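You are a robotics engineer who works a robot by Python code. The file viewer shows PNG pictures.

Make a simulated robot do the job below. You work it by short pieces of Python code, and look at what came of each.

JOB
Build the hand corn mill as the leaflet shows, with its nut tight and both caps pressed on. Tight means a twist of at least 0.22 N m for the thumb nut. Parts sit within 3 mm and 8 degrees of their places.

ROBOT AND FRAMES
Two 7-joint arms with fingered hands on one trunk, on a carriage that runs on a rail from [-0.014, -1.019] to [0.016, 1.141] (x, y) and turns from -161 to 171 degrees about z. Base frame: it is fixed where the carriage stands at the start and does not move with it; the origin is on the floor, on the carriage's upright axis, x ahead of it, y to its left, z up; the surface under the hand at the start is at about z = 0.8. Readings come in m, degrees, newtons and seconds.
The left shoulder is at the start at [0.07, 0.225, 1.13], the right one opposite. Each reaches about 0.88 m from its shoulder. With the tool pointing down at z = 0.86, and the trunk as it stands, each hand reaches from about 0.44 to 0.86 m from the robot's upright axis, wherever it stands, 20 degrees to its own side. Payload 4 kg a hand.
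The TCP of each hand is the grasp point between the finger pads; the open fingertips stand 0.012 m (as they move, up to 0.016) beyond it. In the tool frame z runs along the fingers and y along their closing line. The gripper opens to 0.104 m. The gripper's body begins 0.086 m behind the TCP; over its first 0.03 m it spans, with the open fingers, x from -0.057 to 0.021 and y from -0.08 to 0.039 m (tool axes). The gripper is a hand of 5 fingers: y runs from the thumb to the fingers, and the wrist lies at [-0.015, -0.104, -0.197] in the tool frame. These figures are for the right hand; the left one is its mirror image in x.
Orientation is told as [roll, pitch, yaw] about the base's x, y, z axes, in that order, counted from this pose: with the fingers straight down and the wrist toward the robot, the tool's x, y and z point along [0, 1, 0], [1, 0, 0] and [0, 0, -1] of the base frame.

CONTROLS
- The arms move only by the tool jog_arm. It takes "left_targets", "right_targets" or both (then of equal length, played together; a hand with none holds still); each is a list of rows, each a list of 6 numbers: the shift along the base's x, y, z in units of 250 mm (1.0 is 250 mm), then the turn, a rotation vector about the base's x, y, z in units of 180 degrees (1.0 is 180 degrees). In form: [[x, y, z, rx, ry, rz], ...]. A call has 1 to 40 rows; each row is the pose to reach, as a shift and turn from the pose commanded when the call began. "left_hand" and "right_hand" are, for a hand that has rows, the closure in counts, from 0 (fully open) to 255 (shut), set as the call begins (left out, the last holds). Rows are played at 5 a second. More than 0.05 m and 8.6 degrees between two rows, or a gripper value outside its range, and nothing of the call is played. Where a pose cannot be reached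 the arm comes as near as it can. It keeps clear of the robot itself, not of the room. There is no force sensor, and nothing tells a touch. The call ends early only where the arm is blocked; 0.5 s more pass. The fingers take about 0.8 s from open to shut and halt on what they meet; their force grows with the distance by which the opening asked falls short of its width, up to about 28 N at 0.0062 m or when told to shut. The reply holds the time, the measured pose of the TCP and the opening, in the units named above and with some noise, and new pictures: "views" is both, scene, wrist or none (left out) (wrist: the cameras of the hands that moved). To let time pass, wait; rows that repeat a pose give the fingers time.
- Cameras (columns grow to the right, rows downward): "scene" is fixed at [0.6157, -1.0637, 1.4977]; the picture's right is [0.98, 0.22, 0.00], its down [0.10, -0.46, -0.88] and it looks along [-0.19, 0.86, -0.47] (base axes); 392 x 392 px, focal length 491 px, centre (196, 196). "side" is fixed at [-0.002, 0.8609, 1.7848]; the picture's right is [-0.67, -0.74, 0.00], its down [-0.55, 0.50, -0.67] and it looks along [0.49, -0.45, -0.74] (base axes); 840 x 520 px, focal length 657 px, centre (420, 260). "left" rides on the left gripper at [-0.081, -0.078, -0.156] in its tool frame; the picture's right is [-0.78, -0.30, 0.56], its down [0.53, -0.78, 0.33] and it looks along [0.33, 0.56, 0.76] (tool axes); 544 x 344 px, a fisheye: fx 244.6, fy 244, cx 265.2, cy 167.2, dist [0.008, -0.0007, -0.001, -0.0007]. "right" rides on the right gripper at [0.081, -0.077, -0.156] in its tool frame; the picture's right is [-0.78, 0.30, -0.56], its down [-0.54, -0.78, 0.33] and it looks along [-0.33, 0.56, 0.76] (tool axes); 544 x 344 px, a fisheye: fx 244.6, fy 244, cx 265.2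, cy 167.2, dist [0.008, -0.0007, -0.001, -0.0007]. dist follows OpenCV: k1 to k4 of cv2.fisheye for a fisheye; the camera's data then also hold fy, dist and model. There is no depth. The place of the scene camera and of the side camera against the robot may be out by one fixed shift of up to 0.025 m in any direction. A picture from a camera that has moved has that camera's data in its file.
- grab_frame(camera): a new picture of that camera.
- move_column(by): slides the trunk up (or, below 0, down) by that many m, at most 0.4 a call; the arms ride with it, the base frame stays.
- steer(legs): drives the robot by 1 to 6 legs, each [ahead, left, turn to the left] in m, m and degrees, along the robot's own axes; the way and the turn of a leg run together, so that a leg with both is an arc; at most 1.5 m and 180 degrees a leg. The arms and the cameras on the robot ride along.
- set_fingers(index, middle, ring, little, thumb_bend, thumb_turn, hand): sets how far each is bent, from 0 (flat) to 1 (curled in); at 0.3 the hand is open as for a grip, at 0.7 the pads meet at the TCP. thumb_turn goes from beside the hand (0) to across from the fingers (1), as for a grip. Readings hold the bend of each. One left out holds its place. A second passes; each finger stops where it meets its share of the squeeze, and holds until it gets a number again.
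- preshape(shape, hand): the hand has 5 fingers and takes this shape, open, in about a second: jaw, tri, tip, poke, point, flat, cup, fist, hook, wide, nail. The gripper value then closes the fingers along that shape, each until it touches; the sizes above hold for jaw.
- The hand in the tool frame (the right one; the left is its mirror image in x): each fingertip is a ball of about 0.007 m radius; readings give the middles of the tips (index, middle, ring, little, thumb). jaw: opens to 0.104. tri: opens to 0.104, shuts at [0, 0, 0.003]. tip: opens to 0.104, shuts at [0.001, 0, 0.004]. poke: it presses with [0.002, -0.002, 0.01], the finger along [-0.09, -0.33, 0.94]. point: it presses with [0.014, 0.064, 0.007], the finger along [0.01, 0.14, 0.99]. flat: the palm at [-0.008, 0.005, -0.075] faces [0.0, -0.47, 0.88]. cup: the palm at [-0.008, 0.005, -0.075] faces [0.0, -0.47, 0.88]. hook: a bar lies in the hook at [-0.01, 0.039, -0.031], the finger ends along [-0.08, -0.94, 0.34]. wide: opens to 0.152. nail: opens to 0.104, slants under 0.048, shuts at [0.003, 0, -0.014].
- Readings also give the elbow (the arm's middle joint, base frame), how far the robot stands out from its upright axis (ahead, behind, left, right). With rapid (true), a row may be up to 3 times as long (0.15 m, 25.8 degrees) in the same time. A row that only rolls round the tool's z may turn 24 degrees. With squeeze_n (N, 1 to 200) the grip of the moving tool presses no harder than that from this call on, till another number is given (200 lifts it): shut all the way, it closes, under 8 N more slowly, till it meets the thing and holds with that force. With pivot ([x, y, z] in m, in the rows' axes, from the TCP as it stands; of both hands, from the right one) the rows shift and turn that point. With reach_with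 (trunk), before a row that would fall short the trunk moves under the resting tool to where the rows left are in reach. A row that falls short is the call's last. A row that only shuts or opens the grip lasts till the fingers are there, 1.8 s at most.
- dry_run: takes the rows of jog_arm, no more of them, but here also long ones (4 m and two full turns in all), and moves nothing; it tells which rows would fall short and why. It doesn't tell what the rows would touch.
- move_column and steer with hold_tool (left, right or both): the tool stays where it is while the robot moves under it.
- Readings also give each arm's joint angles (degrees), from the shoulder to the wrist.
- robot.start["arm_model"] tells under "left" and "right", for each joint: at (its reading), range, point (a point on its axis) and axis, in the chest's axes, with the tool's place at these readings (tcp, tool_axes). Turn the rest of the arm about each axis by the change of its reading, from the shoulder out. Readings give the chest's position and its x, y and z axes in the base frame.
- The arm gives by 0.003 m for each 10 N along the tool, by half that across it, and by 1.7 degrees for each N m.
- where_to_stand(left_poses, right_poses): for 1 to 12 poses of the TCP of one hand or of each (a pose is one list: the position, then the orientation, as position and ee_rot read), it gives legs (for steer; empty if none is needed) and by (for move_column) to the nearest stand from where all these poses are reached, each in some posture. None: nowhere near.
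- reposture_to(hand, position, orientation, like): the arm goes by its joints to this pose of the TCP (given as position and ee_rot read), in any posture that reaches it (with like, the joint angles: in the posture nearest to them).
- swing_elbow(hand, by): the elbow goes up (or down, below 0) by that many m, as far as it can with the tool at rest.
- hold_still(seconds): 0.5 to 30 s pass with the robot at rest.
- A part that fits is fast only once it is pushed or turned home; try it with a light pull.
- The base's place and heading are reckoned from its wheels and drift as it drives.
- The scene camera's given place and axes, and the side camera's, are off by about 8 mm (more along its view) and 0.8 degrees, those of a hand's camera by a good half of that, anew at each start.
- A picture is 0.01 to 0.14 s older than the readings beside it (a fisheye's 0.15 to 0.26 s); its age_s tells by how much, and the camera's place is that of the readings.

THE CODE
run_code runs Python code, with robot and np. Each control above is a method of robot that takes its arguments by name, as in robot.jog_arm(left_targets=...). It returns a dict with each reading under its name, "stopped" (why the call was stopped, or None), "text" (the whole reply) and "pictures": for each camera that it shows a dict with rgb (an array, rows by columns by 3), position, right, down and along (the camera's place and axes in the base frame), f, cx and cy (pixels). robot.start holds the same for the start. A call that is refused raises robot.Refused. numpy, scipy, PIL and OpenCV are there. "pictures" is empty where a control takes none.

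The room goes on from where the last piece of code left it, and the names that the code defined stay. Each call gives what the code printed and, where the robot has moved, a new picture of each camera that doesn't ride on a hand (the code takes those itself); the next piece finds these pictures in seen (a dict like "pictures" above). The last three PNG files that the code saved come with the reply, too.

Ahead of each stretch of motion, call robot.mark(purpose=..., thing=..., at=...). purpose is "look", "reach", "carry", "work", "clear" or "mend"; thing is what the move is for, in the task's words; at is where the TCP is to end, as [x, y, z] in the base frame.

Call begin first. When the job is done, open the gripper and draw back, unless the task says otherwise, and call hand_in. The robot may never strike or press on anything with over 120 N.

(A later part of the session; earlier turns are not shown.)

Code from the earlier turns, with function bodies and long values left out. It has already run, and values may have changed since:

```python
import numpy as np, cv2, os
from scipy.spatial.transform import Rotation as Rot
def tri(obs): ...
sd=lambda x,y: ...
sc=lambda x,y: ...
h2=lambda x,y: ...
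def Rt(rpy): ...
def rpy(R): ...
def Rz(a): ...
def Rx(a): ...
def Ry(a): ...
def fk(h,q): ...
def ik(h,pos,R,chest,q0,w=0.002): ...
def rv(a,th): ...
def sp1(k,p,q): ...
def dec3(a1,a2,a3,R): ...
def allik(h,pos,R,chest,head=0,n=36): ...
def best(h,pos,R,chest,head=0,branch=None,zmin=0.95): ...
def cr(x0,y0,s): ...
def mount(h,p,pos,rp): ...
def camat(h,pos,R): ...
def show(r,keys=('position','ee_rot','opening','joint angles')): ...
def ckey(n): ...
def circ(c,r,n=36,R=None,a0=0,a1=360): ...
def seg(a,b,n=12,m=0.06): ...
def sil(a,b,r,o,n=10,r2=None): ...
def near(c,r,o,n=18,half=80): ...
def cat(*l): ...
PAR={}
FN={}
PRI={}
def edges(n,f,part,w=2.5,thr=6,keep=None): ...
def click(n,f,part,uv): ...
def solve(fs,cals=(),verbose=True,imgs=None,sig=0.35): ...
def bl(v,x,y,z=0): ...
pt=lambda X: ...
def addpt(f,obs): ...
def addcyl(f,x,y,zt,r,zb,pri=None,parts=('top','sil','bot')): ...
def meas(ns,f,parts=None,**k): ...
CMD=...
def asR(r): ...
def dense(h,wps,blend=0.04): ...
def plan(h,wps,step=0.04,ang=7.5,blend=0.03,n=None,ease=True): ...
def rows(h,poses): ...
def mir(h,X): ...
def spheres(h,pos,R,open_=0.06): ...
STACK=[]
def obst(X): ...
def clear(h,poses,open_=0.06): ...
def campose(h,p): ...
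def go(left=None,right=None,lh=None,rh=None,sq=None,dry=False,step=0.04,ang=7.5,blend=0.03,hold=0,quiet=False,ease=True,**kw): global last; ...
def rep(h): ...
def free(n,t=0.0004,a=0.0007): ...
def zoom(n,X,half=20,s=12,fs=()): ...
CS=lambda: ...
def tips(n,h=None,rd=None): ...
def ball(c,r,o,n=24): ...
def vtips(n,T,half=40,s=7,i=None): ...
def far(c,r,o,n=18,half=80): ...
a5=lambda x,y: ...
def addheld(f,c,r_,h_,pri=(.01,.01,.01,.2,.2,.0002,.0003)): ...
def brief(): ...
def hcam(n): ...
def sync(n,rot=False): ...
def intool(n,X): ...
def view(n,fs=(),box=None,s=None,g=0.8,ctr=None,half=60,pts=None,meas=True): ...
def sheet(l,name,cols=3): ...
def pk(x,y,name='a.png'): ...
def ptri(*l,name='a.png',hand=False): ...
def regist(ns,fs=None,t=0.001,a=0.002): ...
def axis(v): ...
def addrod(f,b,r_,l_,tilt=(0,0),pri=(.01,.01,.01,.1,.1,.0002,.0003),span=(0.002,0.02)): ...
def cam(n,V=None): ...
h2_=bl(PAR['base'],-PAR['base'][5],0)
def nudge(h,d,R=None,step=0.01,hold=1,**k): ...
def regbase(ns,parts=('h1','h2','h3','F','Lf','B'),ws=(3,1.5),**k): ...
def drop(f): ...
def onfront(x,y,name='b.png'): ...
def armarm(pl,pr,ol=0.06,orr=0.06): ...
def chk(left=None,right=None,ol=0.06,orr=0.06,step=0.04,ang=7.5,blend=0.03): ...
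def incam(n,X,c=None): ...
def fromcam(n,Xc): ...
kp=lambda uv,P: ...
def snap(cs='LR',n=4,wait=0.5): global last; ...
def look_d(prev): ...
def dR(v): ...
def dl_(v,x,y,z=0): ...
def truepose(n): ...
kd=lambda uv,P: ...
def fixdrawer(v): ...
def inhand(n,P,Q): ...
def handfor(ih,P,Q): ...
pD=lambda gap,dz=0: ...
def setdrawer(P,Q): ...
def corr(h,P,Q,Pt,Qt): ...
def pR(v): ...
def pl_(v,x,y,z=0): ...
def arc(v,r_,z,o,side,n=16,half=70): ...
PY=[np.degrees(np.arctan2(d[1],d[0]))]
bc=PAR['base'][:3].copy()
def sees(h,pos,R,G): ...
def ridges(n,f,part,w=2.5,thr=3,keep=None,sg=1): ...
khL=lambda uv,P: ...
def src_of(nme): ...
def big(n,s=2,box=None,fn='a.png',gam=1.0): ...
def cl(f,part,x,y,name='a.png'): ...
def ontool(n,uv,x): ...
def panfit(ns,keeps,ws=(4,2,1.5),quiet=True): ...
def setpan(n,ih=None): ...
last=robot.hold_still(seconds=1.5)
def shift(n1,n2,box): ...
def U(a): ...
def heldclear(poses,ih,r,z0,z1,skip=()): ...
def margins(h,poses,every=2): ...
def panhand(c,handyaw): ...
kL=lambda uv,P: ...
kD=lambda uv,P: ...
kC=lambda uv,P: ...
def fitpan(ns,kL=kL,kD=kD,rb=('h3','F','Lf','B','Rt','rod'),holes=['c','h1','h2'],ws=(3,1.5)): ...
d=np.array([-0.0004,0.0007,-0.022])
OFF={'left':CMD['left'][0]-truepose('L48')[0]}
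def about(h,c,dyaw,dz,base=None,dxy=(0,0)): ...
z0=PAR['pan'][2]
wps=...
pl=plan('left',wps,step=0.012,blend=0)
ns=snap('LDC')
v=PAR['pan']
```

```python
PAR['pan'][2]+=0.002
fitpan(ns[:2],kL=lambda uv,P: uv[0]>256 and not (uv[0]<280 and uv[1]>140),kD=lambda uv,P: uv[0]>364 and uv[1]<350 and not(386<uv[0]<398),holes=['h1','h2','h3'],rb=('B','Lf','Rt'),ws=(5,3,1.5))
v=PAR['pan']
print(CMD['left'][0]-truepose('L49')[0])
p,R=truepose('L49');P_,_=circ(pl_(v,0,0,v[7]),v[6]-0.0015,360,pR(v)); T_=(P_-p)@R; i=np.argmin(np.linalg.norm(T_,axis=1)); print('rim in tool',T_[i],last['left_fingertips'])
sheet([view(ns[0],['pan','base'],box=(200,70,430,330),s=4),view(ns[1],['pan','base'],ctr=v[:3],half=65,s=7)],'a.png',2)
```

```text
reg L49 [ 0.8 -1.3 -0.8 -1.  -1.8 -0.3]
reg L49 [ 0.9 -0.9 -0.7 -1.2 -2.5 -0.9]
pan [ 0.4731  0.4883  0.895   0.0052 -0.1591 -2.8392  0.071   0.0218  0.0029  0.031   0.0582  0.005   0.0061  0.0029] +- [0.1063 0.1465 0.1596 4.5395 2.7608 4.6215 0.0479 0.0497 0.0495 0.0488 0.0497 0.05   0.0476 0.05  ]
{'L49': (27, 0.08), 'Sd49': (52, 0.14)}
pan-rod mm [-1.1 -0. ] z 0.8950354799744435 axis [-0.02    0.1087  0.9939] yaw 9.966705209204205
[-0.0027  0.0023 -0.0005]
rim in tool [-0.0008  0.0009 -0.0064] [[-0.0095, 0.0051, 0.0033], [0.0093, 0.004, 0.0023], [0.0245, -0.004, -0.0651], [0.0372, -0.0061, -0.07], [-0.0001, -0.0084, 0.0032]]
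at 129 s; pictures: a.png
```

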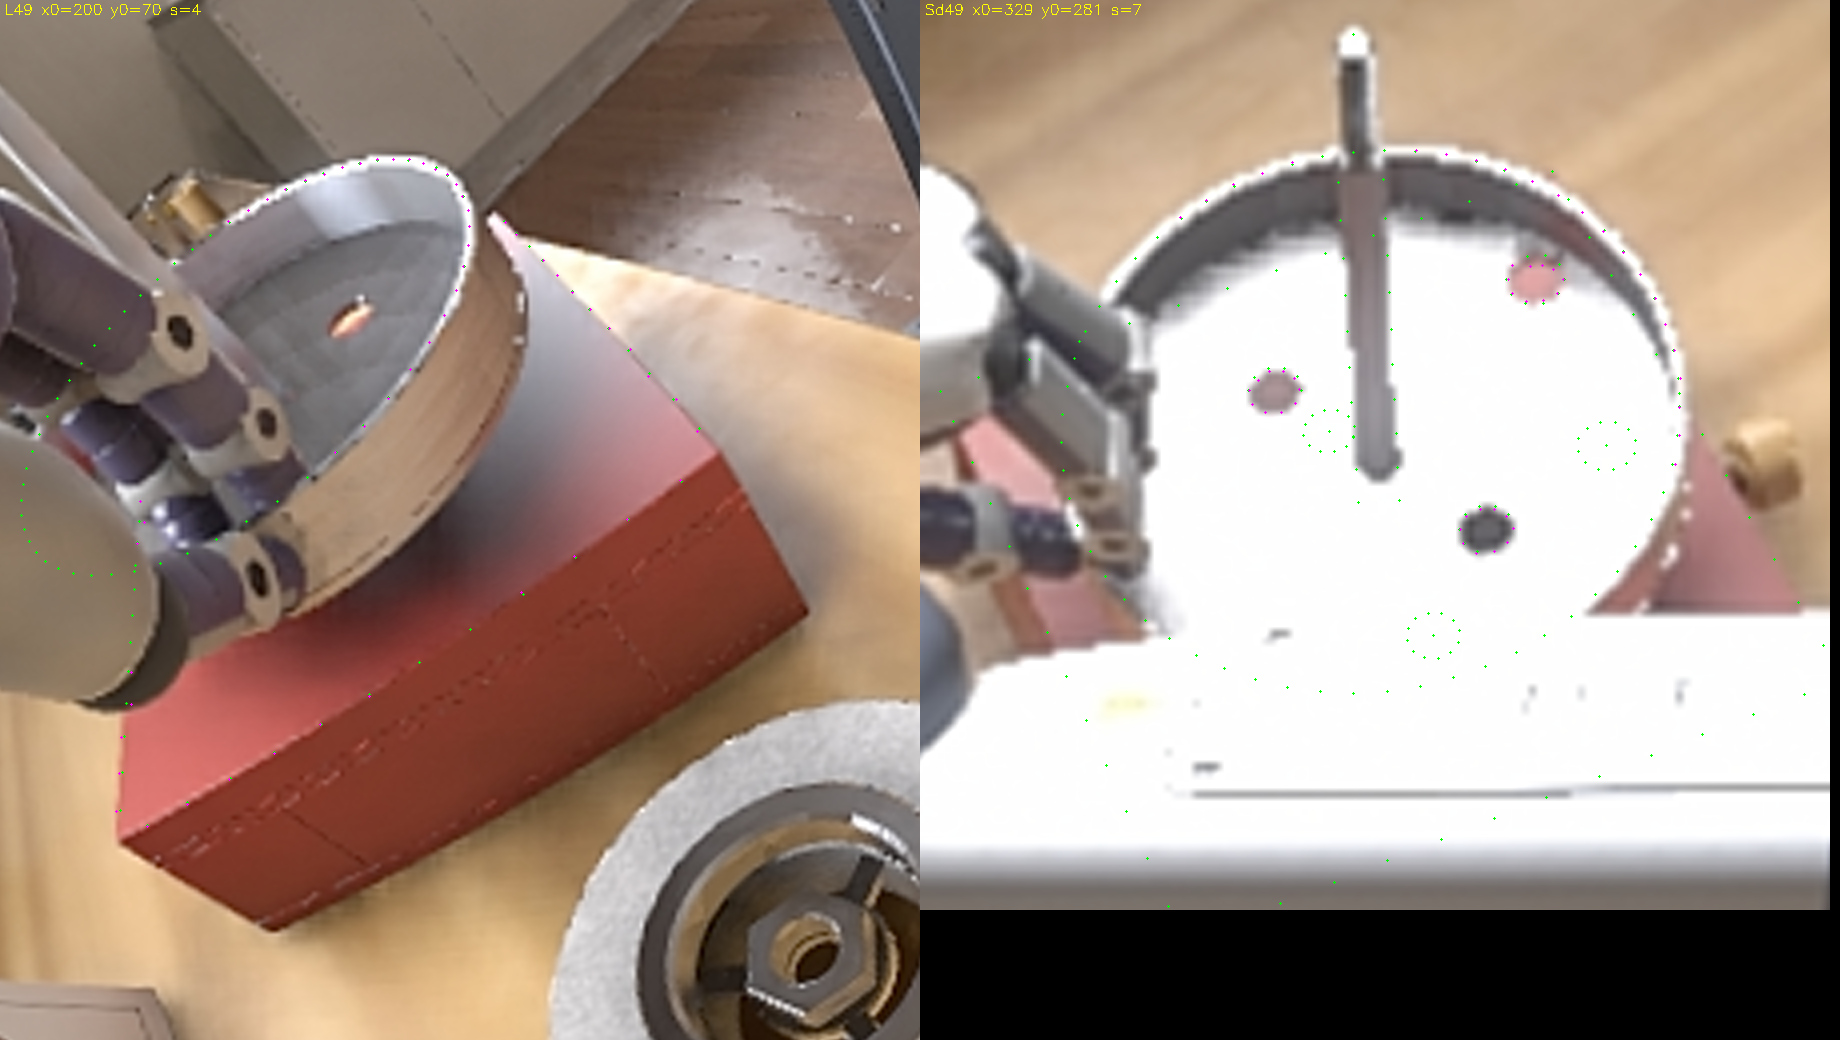

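```python
p,R=truepose('L49'); v=PAR['pan']; Q=pR(v); mt=np.array([0,-0.0015,0.003]); mw=p+R@mt; mp=(mw-v[:3])@Q; print('pinch in pan',mp,np.hypot(*mp[:2]),np.degrees(np.arctan2(mp[1],mp[0])))
OFF['left']=np.array([-0.0027,0.0026,-0.0003])
hy0=rpy(CMD['left'][1])[2]; psi0=9.97
def pinchpose(psi,pitch,z):
    Rr_=Rt([0.7,pitch,hy0+psi-psi0]); return np.r_[bc[:2],z]+Rz(psi)@mp-Rr_@np.array([0,0,0.003])+OFF['left'],Rr_
print(CMD['left'][0],pinchpose(psi0,-30,0.8903)[0])
wps=[pinchpose(psi,pit,0.8905) for psi,pit in((5,-26),(0,-22),(-5,-18),(-10,-14),(-14,-11),(-18,-10))]
pl=plan('left',wps,step=0.006,ang=3.5,blend=0); print(len(pl),margins('left',pl),clear('left',pl,0.007))
robot.mark(purpose='carry',thing='pan',at=[float(x) for x in wps[-1][0]])
go(left=wps,step=0.006,ang=3.5,blend=0)
ns=snap('LDC'); v[:3]=np.r_[bc[:2],0.8903]; v[3:6]=[0,0,np.radians(-18-PY[0]+360-360)]; drop('pan'); print(last['left_fingertips'])
sheet([view(ns[0],['pan','base'],box=(200,70,430,330),s=4),view(ns[1],['pan','base'],ctr=v[:3],half=65,s=7)],'a.png',2)
```

```text
pinch in pan [0.0361 0.0573 0.0122] 0.06773237745897466 57.747556815143774
[0.496  0.5544 0.9038] [0.4978 0.555  0.9048]
12 [17, 18, 17, 20, 20, 19, 20] {'rod': (0.028, 11, 15), 'base': (0.027, 0, 23)}
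t 131.8 left pos [0.524, 0.5336, 0.9065] err mm [ 0.1 -1.   1.1] rot [0.8, -9.9, -142.6] open 0.0 q [90.7, 33.4, -125.0, 58.1, -31.5, 91.4, 46.6]
L50 tcp from cam [0.5235 0.534  0.9058] [   0.62  -10.01 -142.72] minus cmd mm [-0.5 -0.6  0.5]
[[-0.0075, 0.0045, 0.0032], [0.0097, 0.0028, 0.0033], [0.0245, -0.004, -0.0651], [0.0372, -0.0061, -0.07], [-0.0001, -0.0084, 0.0032]]
at 132 s; pictures: scene, side, a.png
```

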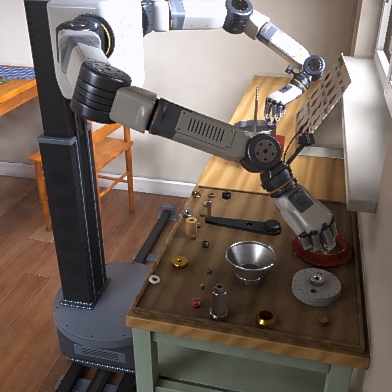

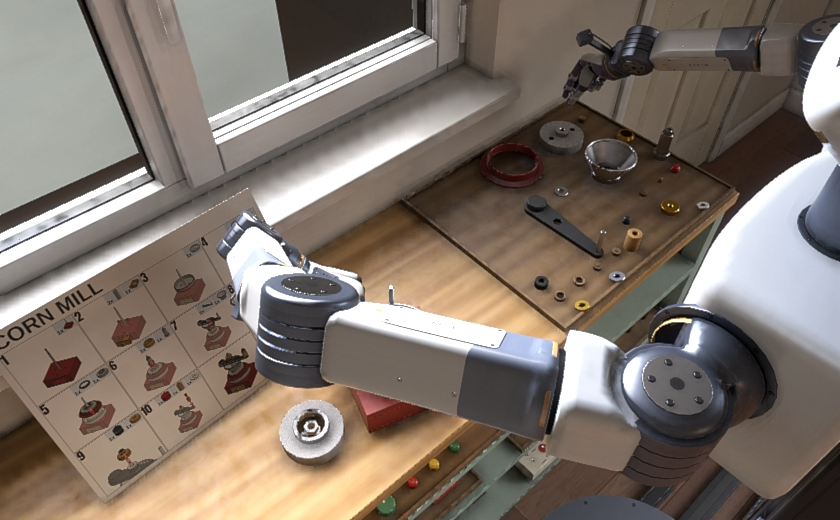

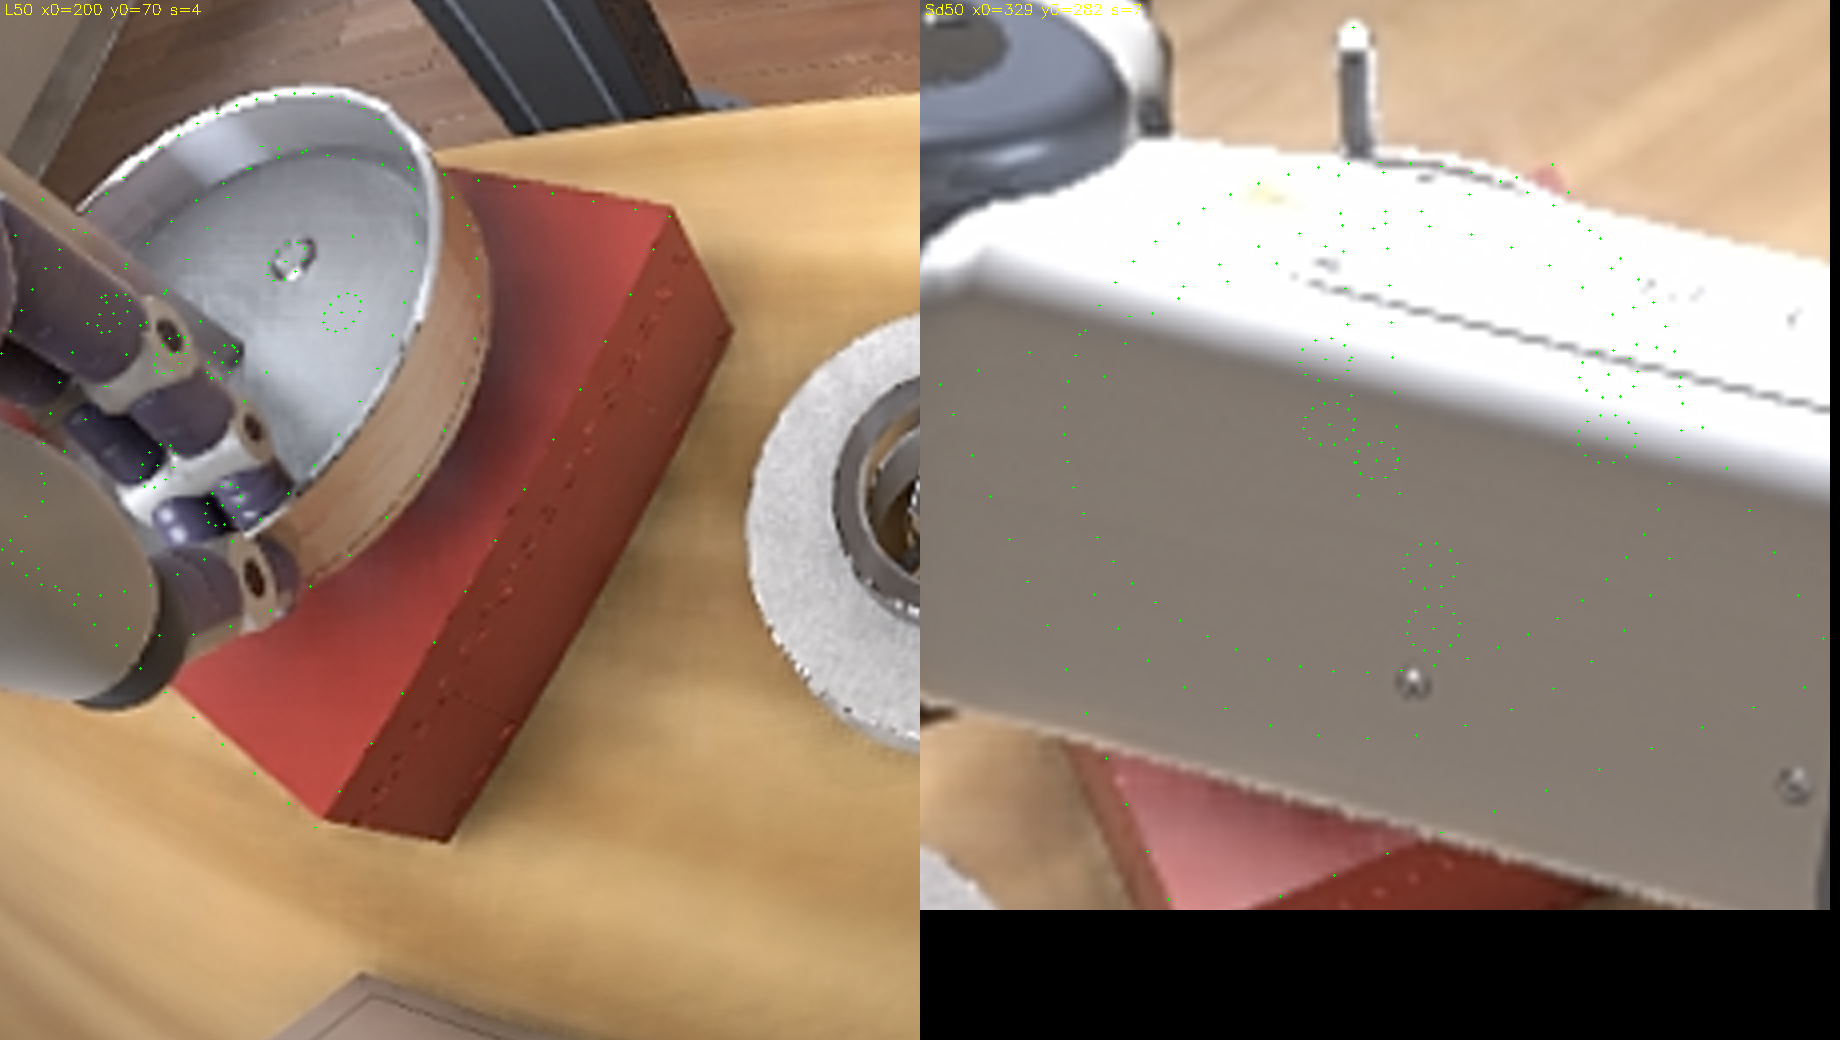

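```python
drop('pan'); PRI['pan']=(PAR['pan'].copy(),np.r_[.0005,.0005,.003,.2,.2,.1,PRI['pan'][1][6:]])
regbase(['L50'],parts=('B','Lf','Rt'),keep=lambda uv,P: not(uv[0]<325 and uv[1]<235 and uv[1]>112) and uv[0]>243)
kL=lambda uv,P: uv[0]>225 and not (uv[0]<278 and uv[1]>140)
cl('pan','h2c',293,259)
for w in (3,1.5):
    ridges('L50','pan','rim',w=w,keep=kL); solve(['pan'],verbose=w<2)
v=PAR['pan']; Q=pR(v); print('pan-rod mm',np.round((v[:2]-bc[:2])*1000,1),'z',v[2],'axis',Q[:,2],'yaw',np.degrees(np.arctan2(Q[1,0],Q[0,0])))
sheet([view('L50',['pan','base'],box=(200,70,400,300),s=4),view('L50',[],ctr=pl_(v,-0.031,0),half=14,s=32,pts=circ(np.r_[h2_[:2],0.8873],0.0055,12)[0])],'a.png',2)
```

```text
reg L50 [ 1.8 -0.6 -0.4 -1.1 -2.3 -1.2]
reg L50 [ 1.8 -0.7 -0.5 -1.  -2.5 -1.1]
pan [ 0.4743  0.4884  0.8906  0.0708 -0.0769 -3.3604  0.071   0.0218  0.0029  0.031   0.0582  0.005   0.0061  0.0029] +- [ 0.3657  0.3587  0.4212  8.7285  6.4537 19.7348  0.0497  0.05    0.0499  0.0498  0.05    0.05    0.05    0.05  ]
{'L50': (31, 0.18)}
pan-rod mm [0.2 0. ] z 0.8906198459562832 axis [-0.0366  0.0498  0.9981] yaw -19.721420083815183
at 132 s; pictures: a.png
```

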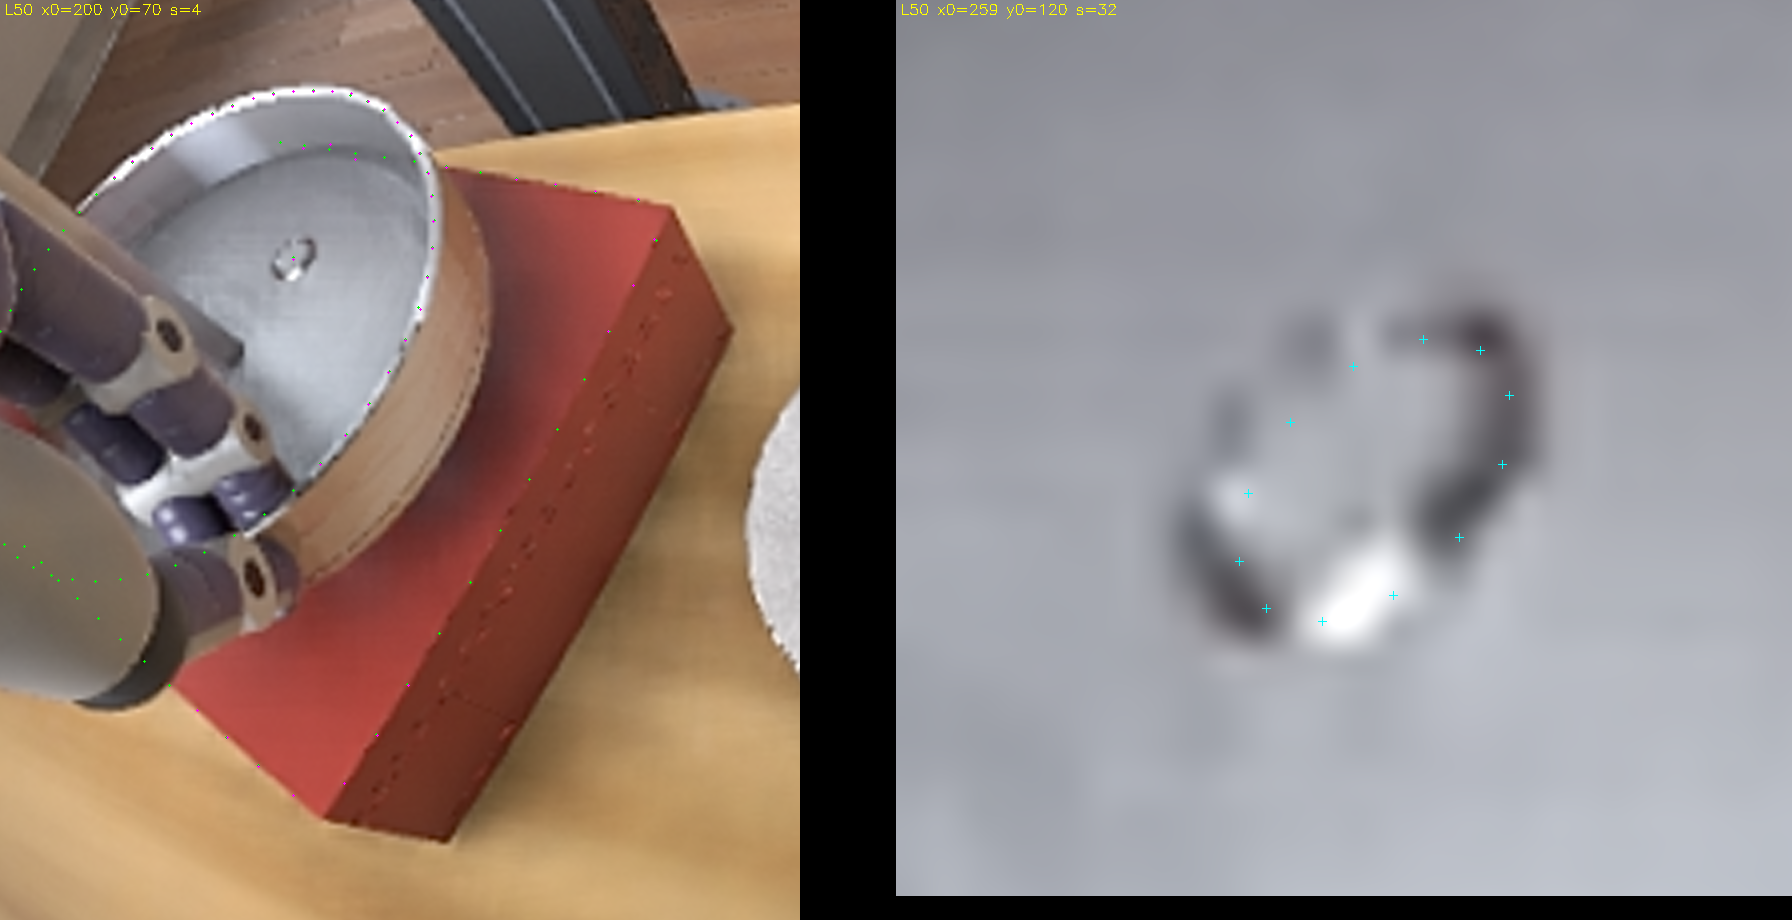

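```python
ur=U(57.7-18)
d=ur*0.0015+np.array([0,0,-0.009])
robot.mark(purpose='carry',thing='pan',at=[float(x) for x in CMD['left'][0]+d+[0,0,-0.014]])
go(left=[(CMD['left'][0]+ur*0.0015+[0,0,-0.001],None),(CMD['left'][0]+d,None)],step=0.003,blend=0)
ns=snap('L'); print(last['left_fingertips'])
def fitpan1(n):
    drop('pan'); PRI['pan']=(PAR['pan'].copy(),PRI['pan'][1]); PRI['pan'][0][:2]=bc[:2]
    regbase([n],parts=('B','Lf','Rt'),keep=lambda uv,P: not(uv[0]<335 and uv[1]<235 and uv[1]>100) and uv[0]>243)
    for w in (5,3,1.5):
        ridges(n,'pan','rim',w=w,keep=kL); solve(['pan'],verbose=w<2)
    v=PAR['pan']; Q=pR(v); print('pan-rod mm',np.round((v[:2]-bc[:2])*1000,1),'z',v[2],'axis',Q[:,2],'yaw',np.degrees(np.arctan2(Q[1,0],Q[0,0])))
PAR['pan'][2]-=0.008; fitpan1(ns[0])
sheet([view(ns[0],['pan','base'],box=(200,70,400,300),s=4)],'a.png',2)
```

```text
t 133.4 left pos [0.5255, 0.5341, 0.8973] err mm [ 0.4 -1.5  0.9] rot [0.6, -10.1, -142.8] open 0.0 q [89.4, 32.5, -124.9, 56.3, -31.6, 91.6, 45.8]
L51 tcp from cam [0.5254 0.5335 0.8968] [   0.51   -9.93 -142.84] minus cmd mm [ 0.3 -2.1  0.5]
[[-0.0075, 0.0045, 0.0032], [0.0097, 0.0028, 0.0033], [0.0245, -0.004, -0.0651], [0.0372, -0.0061, -0.07], [-0.0001, -0.0084, 0.0032]]
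reg L51 [ 0.8 -0.4 -0.7 -0.1 -1.4 -0.4]
reg L51 [ 0.8 -0.3 -0.7 -0.2 -1.7 -0.8]
pan [ 0.4741  0.4885  0.8833  0.0263 -0.1131 -3.36    0.071   0.0218  0.0029  0.031   0.0582  0.005   0.0061  0.0029] +- [ 0.3783  0.3565  0.4211 11.1433  7.1539 99.924   0.0498  0.05    0.0499  0.05    0.05    0.05    0.05    0.05  ]
{'L51': (29, 0.13)}
pan-rod mm [-0.1  0.1] z 0.8833287254257999 axis [-0.0081  0.0682  0.9976] yaw -19.717736398487688
at 134 s; pictures: scene, side, a.png
```

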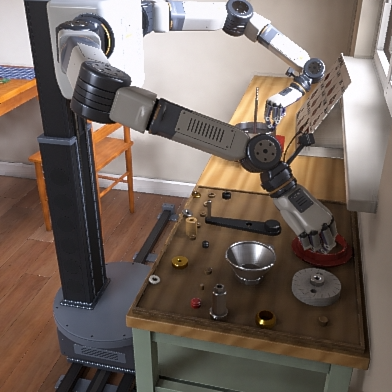

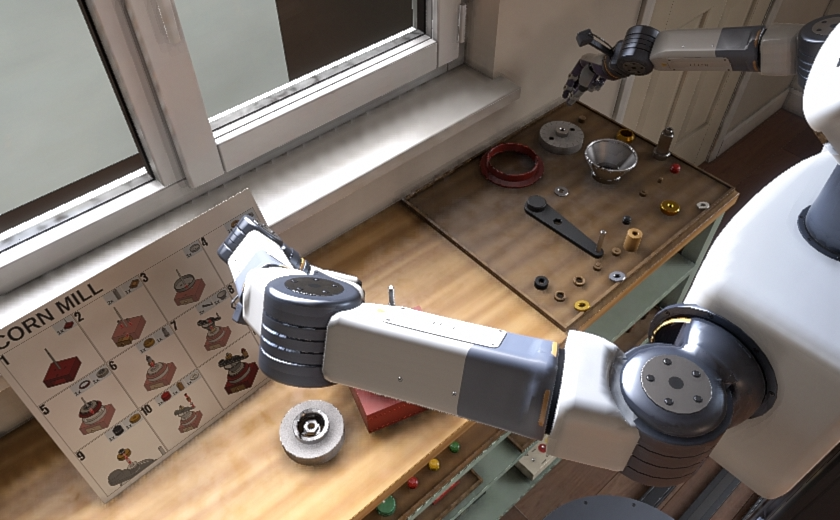

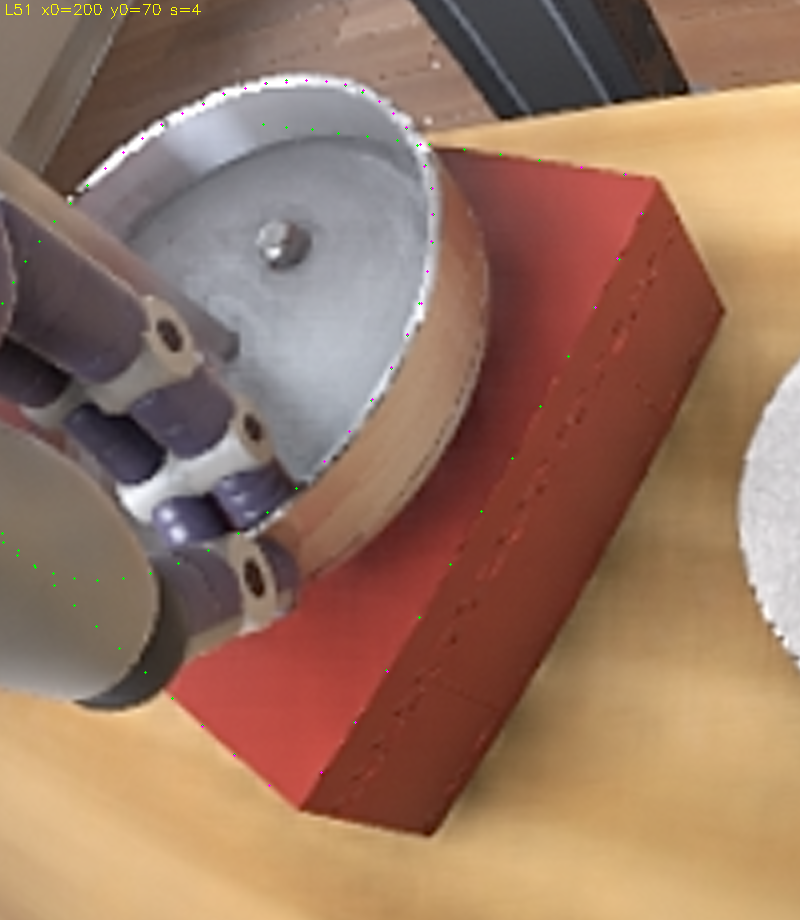

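```python
nudge('left',ur*0.0005+np.array([0,0,-0.0125]),step=0.004,hold=0)
robot.mark(purpose='clear',thing='pan',at=[0.46,0.69,0.98])
go(left=[(CMD['left'][0]+[0,0,0.0005],None)],lh=205,hold=1)
ns=snap('L'); print(last['left_fingertips'])
PAR['pan'][2]=0.8673; PAR['pan'][3:5]=0; fitpan1(ns[0])
sheet([view(ns[0],['pan','base'],box=(200,70,400,300),s=4)],'a.png',2)
```

```text
t 135.2 left pos [0.5268, 0.5341, 0.8855] err mm [ 1.3 -1.8  1.6] rot [0.6, -10.1, -142.9] open 0.0 q [87.7, 31.9, -124.7, 54.6, -31.8, 91.4, 44.6]
t 136.7 left pos [0.526, 0.5355, 0.884] err mm [ 0.5 -0.4 -0.4] rot [0.7, -10.1, -142.7] open 0.0216 q [87.7, 32.0, -124.7, 54.6, -31.9, 91.3, 44.6]
L52 tcp from cam [0.5269 0.5352 0.8829] [   0.69  -10.08 -142.69] minus cmd mm [ 1.4 -0.7 -1.5]
[[-0.0086, 0.0166, 0.0039], [0.009, 0.0169, 0.0039], [0.0241, -0.0078, -0.0557], [0.0367, -0.0089, -0.0615], [-0.0002, -0.0184, 0.0015]]
reg L52 [ 0.1 -0.6 -0.6  0.1 -1.3 -0.2]
reg L52 [ 0.2 -0.5 -0.6 -0.4 -1.  -0.8]
pan [ 0.4743  0.4883  0.8678  0.0016  0.0055 -3.36    0.071   0.0218  0.0029  0.031   0.0582  0.005   0.0061  0.0029] +- [ 0.3776  0.3625  0.42    9.0134  6.2975 99.9998  0.0498  0.05    0.0499  0.05    0.05    0.05    0.05    0.05  ]
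{'L52': (28, 0.09)}
pan-rod mm [ 0.1 -0.1] z 0.8678404647177048 axis [-0.0013 -0.0031  1.    ] yaw -19.64949606249808
at 137 s; pictures: scene, side, a.png
```

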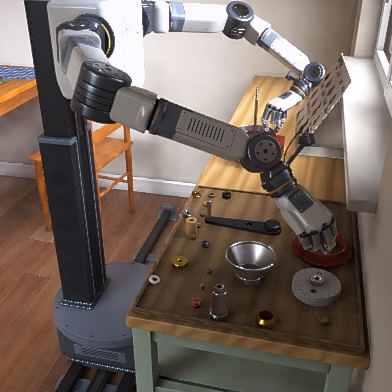

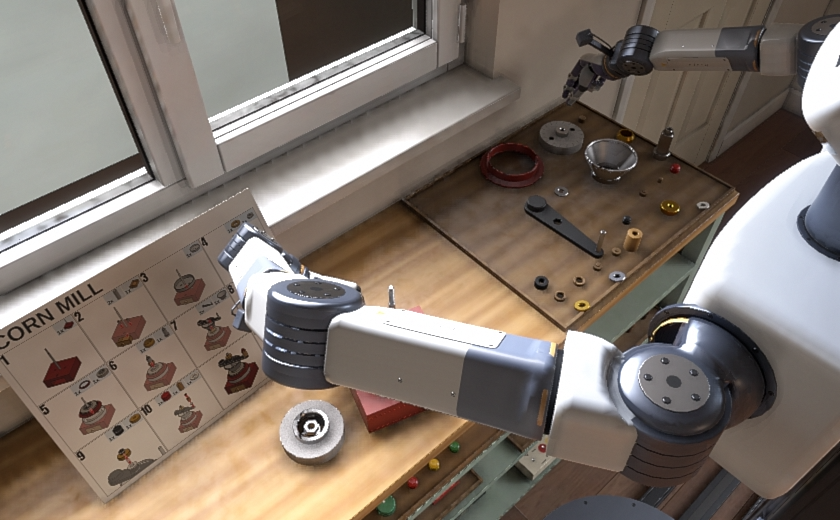

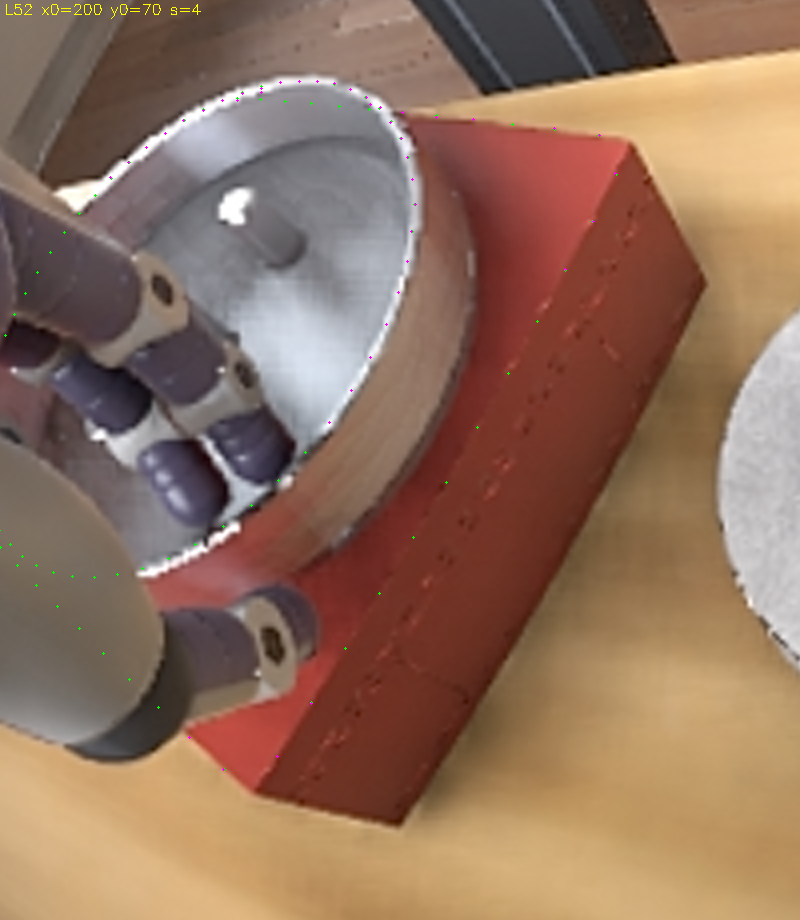

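```python
STACK[:]=[(0.071,0.8895)]
ns=snap('RDC'); print(ns)
b0=np.array([0.693,-0.210,0.835])
sheet([view(ns[0],[],ctr=b0,half=70,s=6),view(ns[1],[],ctr=b0,half=30,s=14),view(ns[2],[],ctr=b0,half=32,s=13),view(ns[0],[],s=1)],'a.png',2)
```

```text
R53 tcp from cam [ 0.6875 -0.2061  0.9297] [ 22.18  -0.13 -44.85] minus cmd mm [-0.5  1.9 -0.3]
['R53', 'Sd53', 'Sc53']
at 137 s; pictures: a.png
```

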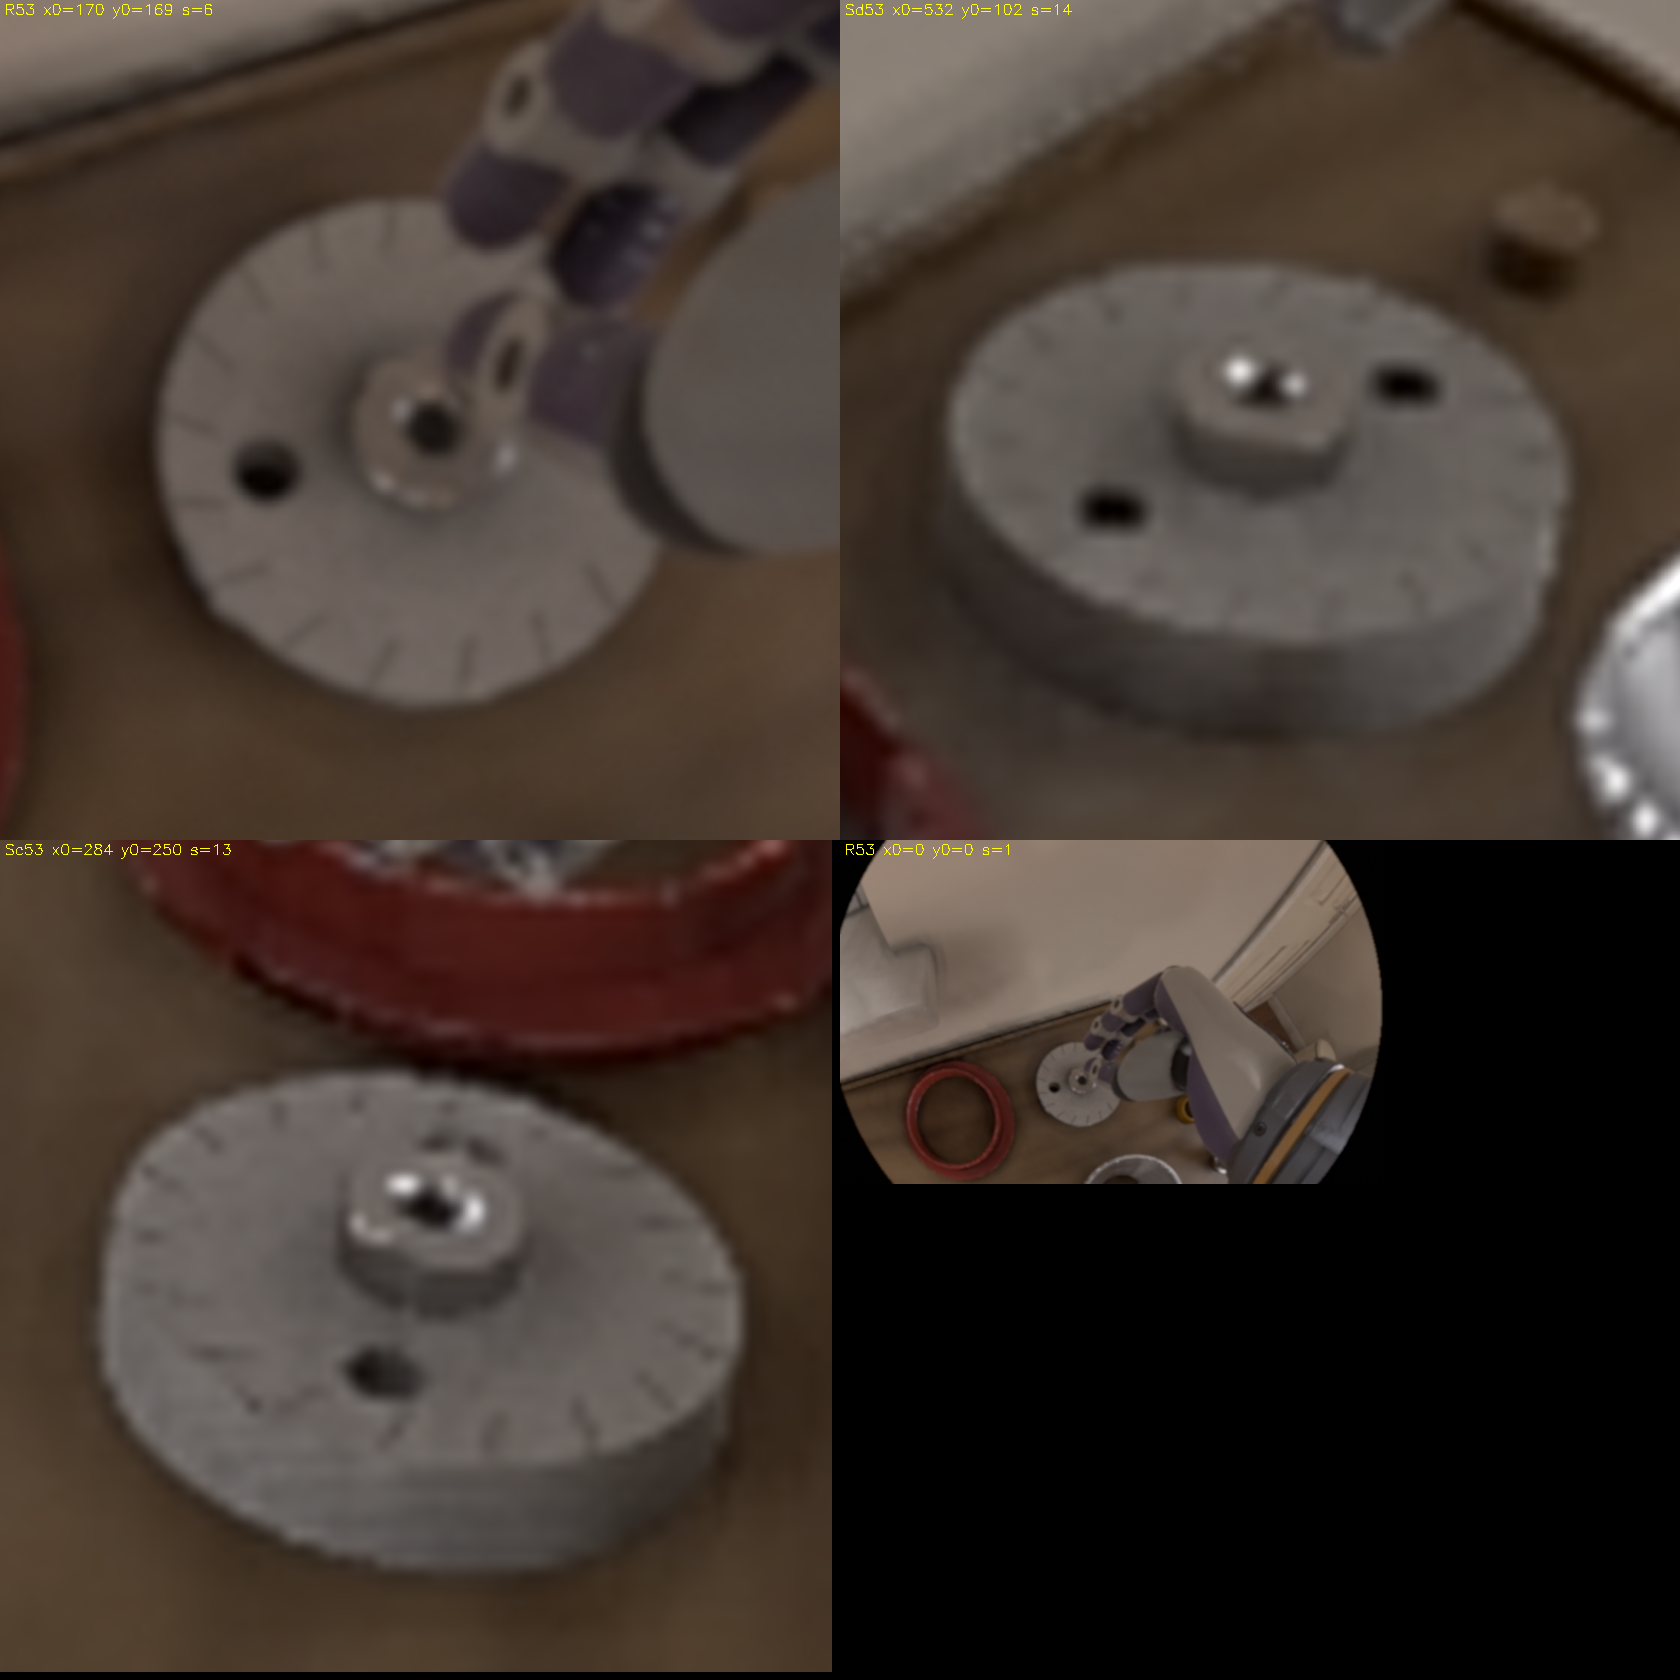

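```python
DIM={}; YAW0={}
def PQ(f,v=None):
    v=PAR[f] if v is None else v; return v[:3],Rot.from_rotvec([v[3],v[4],0]).as_matrix()@Rz(np.degrees(v[5]))
def dims(f,v=None):
    v=PAR[f] if v is None else v; return dict(zip(DIM[f],v[6:]))
def loc(f,x,y,z,v=None):
    c,Q=PQ(f,v); return c+Q@np.array([x,y,z])
def setpose(f,c,Q):
    z=Q[:,2]; a=np.cross([0,0,1],z); s=np.linalg.norm(a); r=a/s*np.arcsin(min(s,1)) if s>1e-9 else np.zeros(3); T=Rot.from_rotvec(r).as_matrix().T@Q
    PAR[f][:3]=c; PAR[f][3:5]=r[:2]; PAR[f][5]=np.arctan2(T[1,0],T[0,0])
def prior(f,pos=0.01,tilt=0.2,yaw=0.3,dim=1e-5):
    n=len(PAR[f]); PRI[f]=(PAR[f].copy(),np.r_[np.broadcast_to(pos,3),tilt,tilt,yaw,np.broadcast_to(dim,n-6)])
def addpart(f,c,yaw,D,parts):
    DIM[f]=list(D); PAR[f]=np.r_[c,0,0,np.radians(yaw),list(D.values())].astype(float); FN[f]={}; drop(f)
    for k,spec in parts.items(): addfeat(f,k,spec)
    prior(f,0.01,1e-4,0.3,0.002)
def addfeat(f,k,spec):
    kind,expr=spec[0],compile(spec[1],'e','eval'); n=spec[2] if len(spec)>2 else None; half=spec[3] if len(spec)>3 else 70
    def F(v,o):
        a=eval(expr,{'np':np},dims(f,v)); c,Q=PQ(f,v); W=lambda x,y,z:c+Q@np.array([x,y,z])
        if kind=='pt': return (np.array([W(*a)]),np.array([[1.,0,0]]))
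        if kind=='circ': return circ(W(*a[:3]),a[3],n or 24,Q)
        if kind in('near','far'):
            q=(o-W(*a[:3]))@Q; an=np.degrees(np.arctan2(q[1],q[0]))+(180 if kind=='far' else 0); m=n or 14; return circ(W(*a[:3]),a[3],m,Q,an-half+half/m,an+half+half/m)
        if kind=='sil': return sil(W(a[0],a[1],a[2]),W(a[0],a[1],a[3]),a[4],o,n or 6,a[5] if len(a)>5 else None)
        if kind=='seg': return seg(W(*a[:3]),W(*a[3:]),n or 8)
        if kind=='hex':
            P_=[W(a[3]/np.cos(np.pi/6)*np.cos(t)+a[0],a[3]/np.cos(np.pi/6)*np.sin(t)+a[1],a[2]) for t in np.radians(np.arange(7)*60)]
            return cat(*[seg(P_[i],P_[i+1],n or 3,0.25) for i in range(6)])
    FN[f][k]=F
def say(f):
    c,Q=PQ(f); print(f,'c',np.round(c,4),'from rod mm',np.round((c[:2]-bc[:2])*1000,1),'axis deg',np.round(np.degrees(Q[:2,2]),1),'yaw',round(np.degrees(PAR[f][5]),1),{k:round(x*1000,1) for k,x in dims(f).items()})
addpart('bed',[0.693,-0.210,0.835],79,dict(r=0.05,h=0.024,rb=0.013,hb=0.01,d=0.031,rh=0.006),
  dict(top=('circ','0,0,0,r',48),bot=('near','0,0,-h,r',18),btop=('circ','0,0,hb,rb',16),h1=('circ','d,0,0,rh',10),h2=('circ','-d,0,0,rh',10),h1c=('pt','d,0,0'),h2c=('pt','-d,0,0'),cc=('pt','0,0,hb')))
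cl('bed','h1c',266,471); cl('bed','cc',434,428); cl('bed','h1c',1112,509); cl('bed','h2c',1405,385); cl('bed','cc',1266,384); cl('bed','h2c',384,1372); cl('bed','cc',433,1206)
free('R53',0.0015,0.003)
solve(['bed'],cals=['R53'],verbose=False)
for w in (2.5,1.5):
    meas(['R53'],'bed',['top'],w=w,thr=3,keep=lambda uv,P:uv[0]<240 or uv[1]>265); meas(['Sd53','Sc53'],'bed',['top','bot'],w=w,thr=3)
    solve(['bed'],cals=['R53'],verbose=w<2)
say('bed'); b0=PAR['bed'][:3]
sheet([view(ns[0],['bed'],ctr=b0,half=70,s=6),view(ns[1],['bed'],ctr=b0,half=30,s=14),view(ns[2],['bed'],ctr=b0,half=32,s=13)],'a.png',2)
print(CMD['right'][0]-truepose('R53')[0])
```

```text
calR53 [ 0.0024 -0.0001 -0.0004 -0.0002 -0.002   0.0007] +- [0.75   0.7463 0.7823 2.6085 2.582  2.9472]
bed [ 0.6927 -0.2086  0.8329 -0.     -0.      1.386   0.0506  0.0213  0.013   0.0118  0.0308  0.006 ] +- [ 0.1387  0.1421  0.1356  0.0999  0.1    11.1157  0.108   0.278   2.      0.6625  0.3649  2.    ]
{'R53': (35, 0.11), 'Sd53': (70, 0.16), 'Sc53': (65, 0.17)}
bed c [ 0.6927 -0.2086  0.8329] from rod mm [ 218.5 -697. ] axis deg [-0.  0.] yaw 79.4 {'r': np.float64(50.6), 'h': np.float64(21.3), 'rb': np.float64(13.0), 'hb': np.float64(11.8), 'd': np.float64(30.8), 'rh': np.float64(6.0)}
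[-0.0023 -0.0018  0.0005]
at 137 s; pictures: a.png
```

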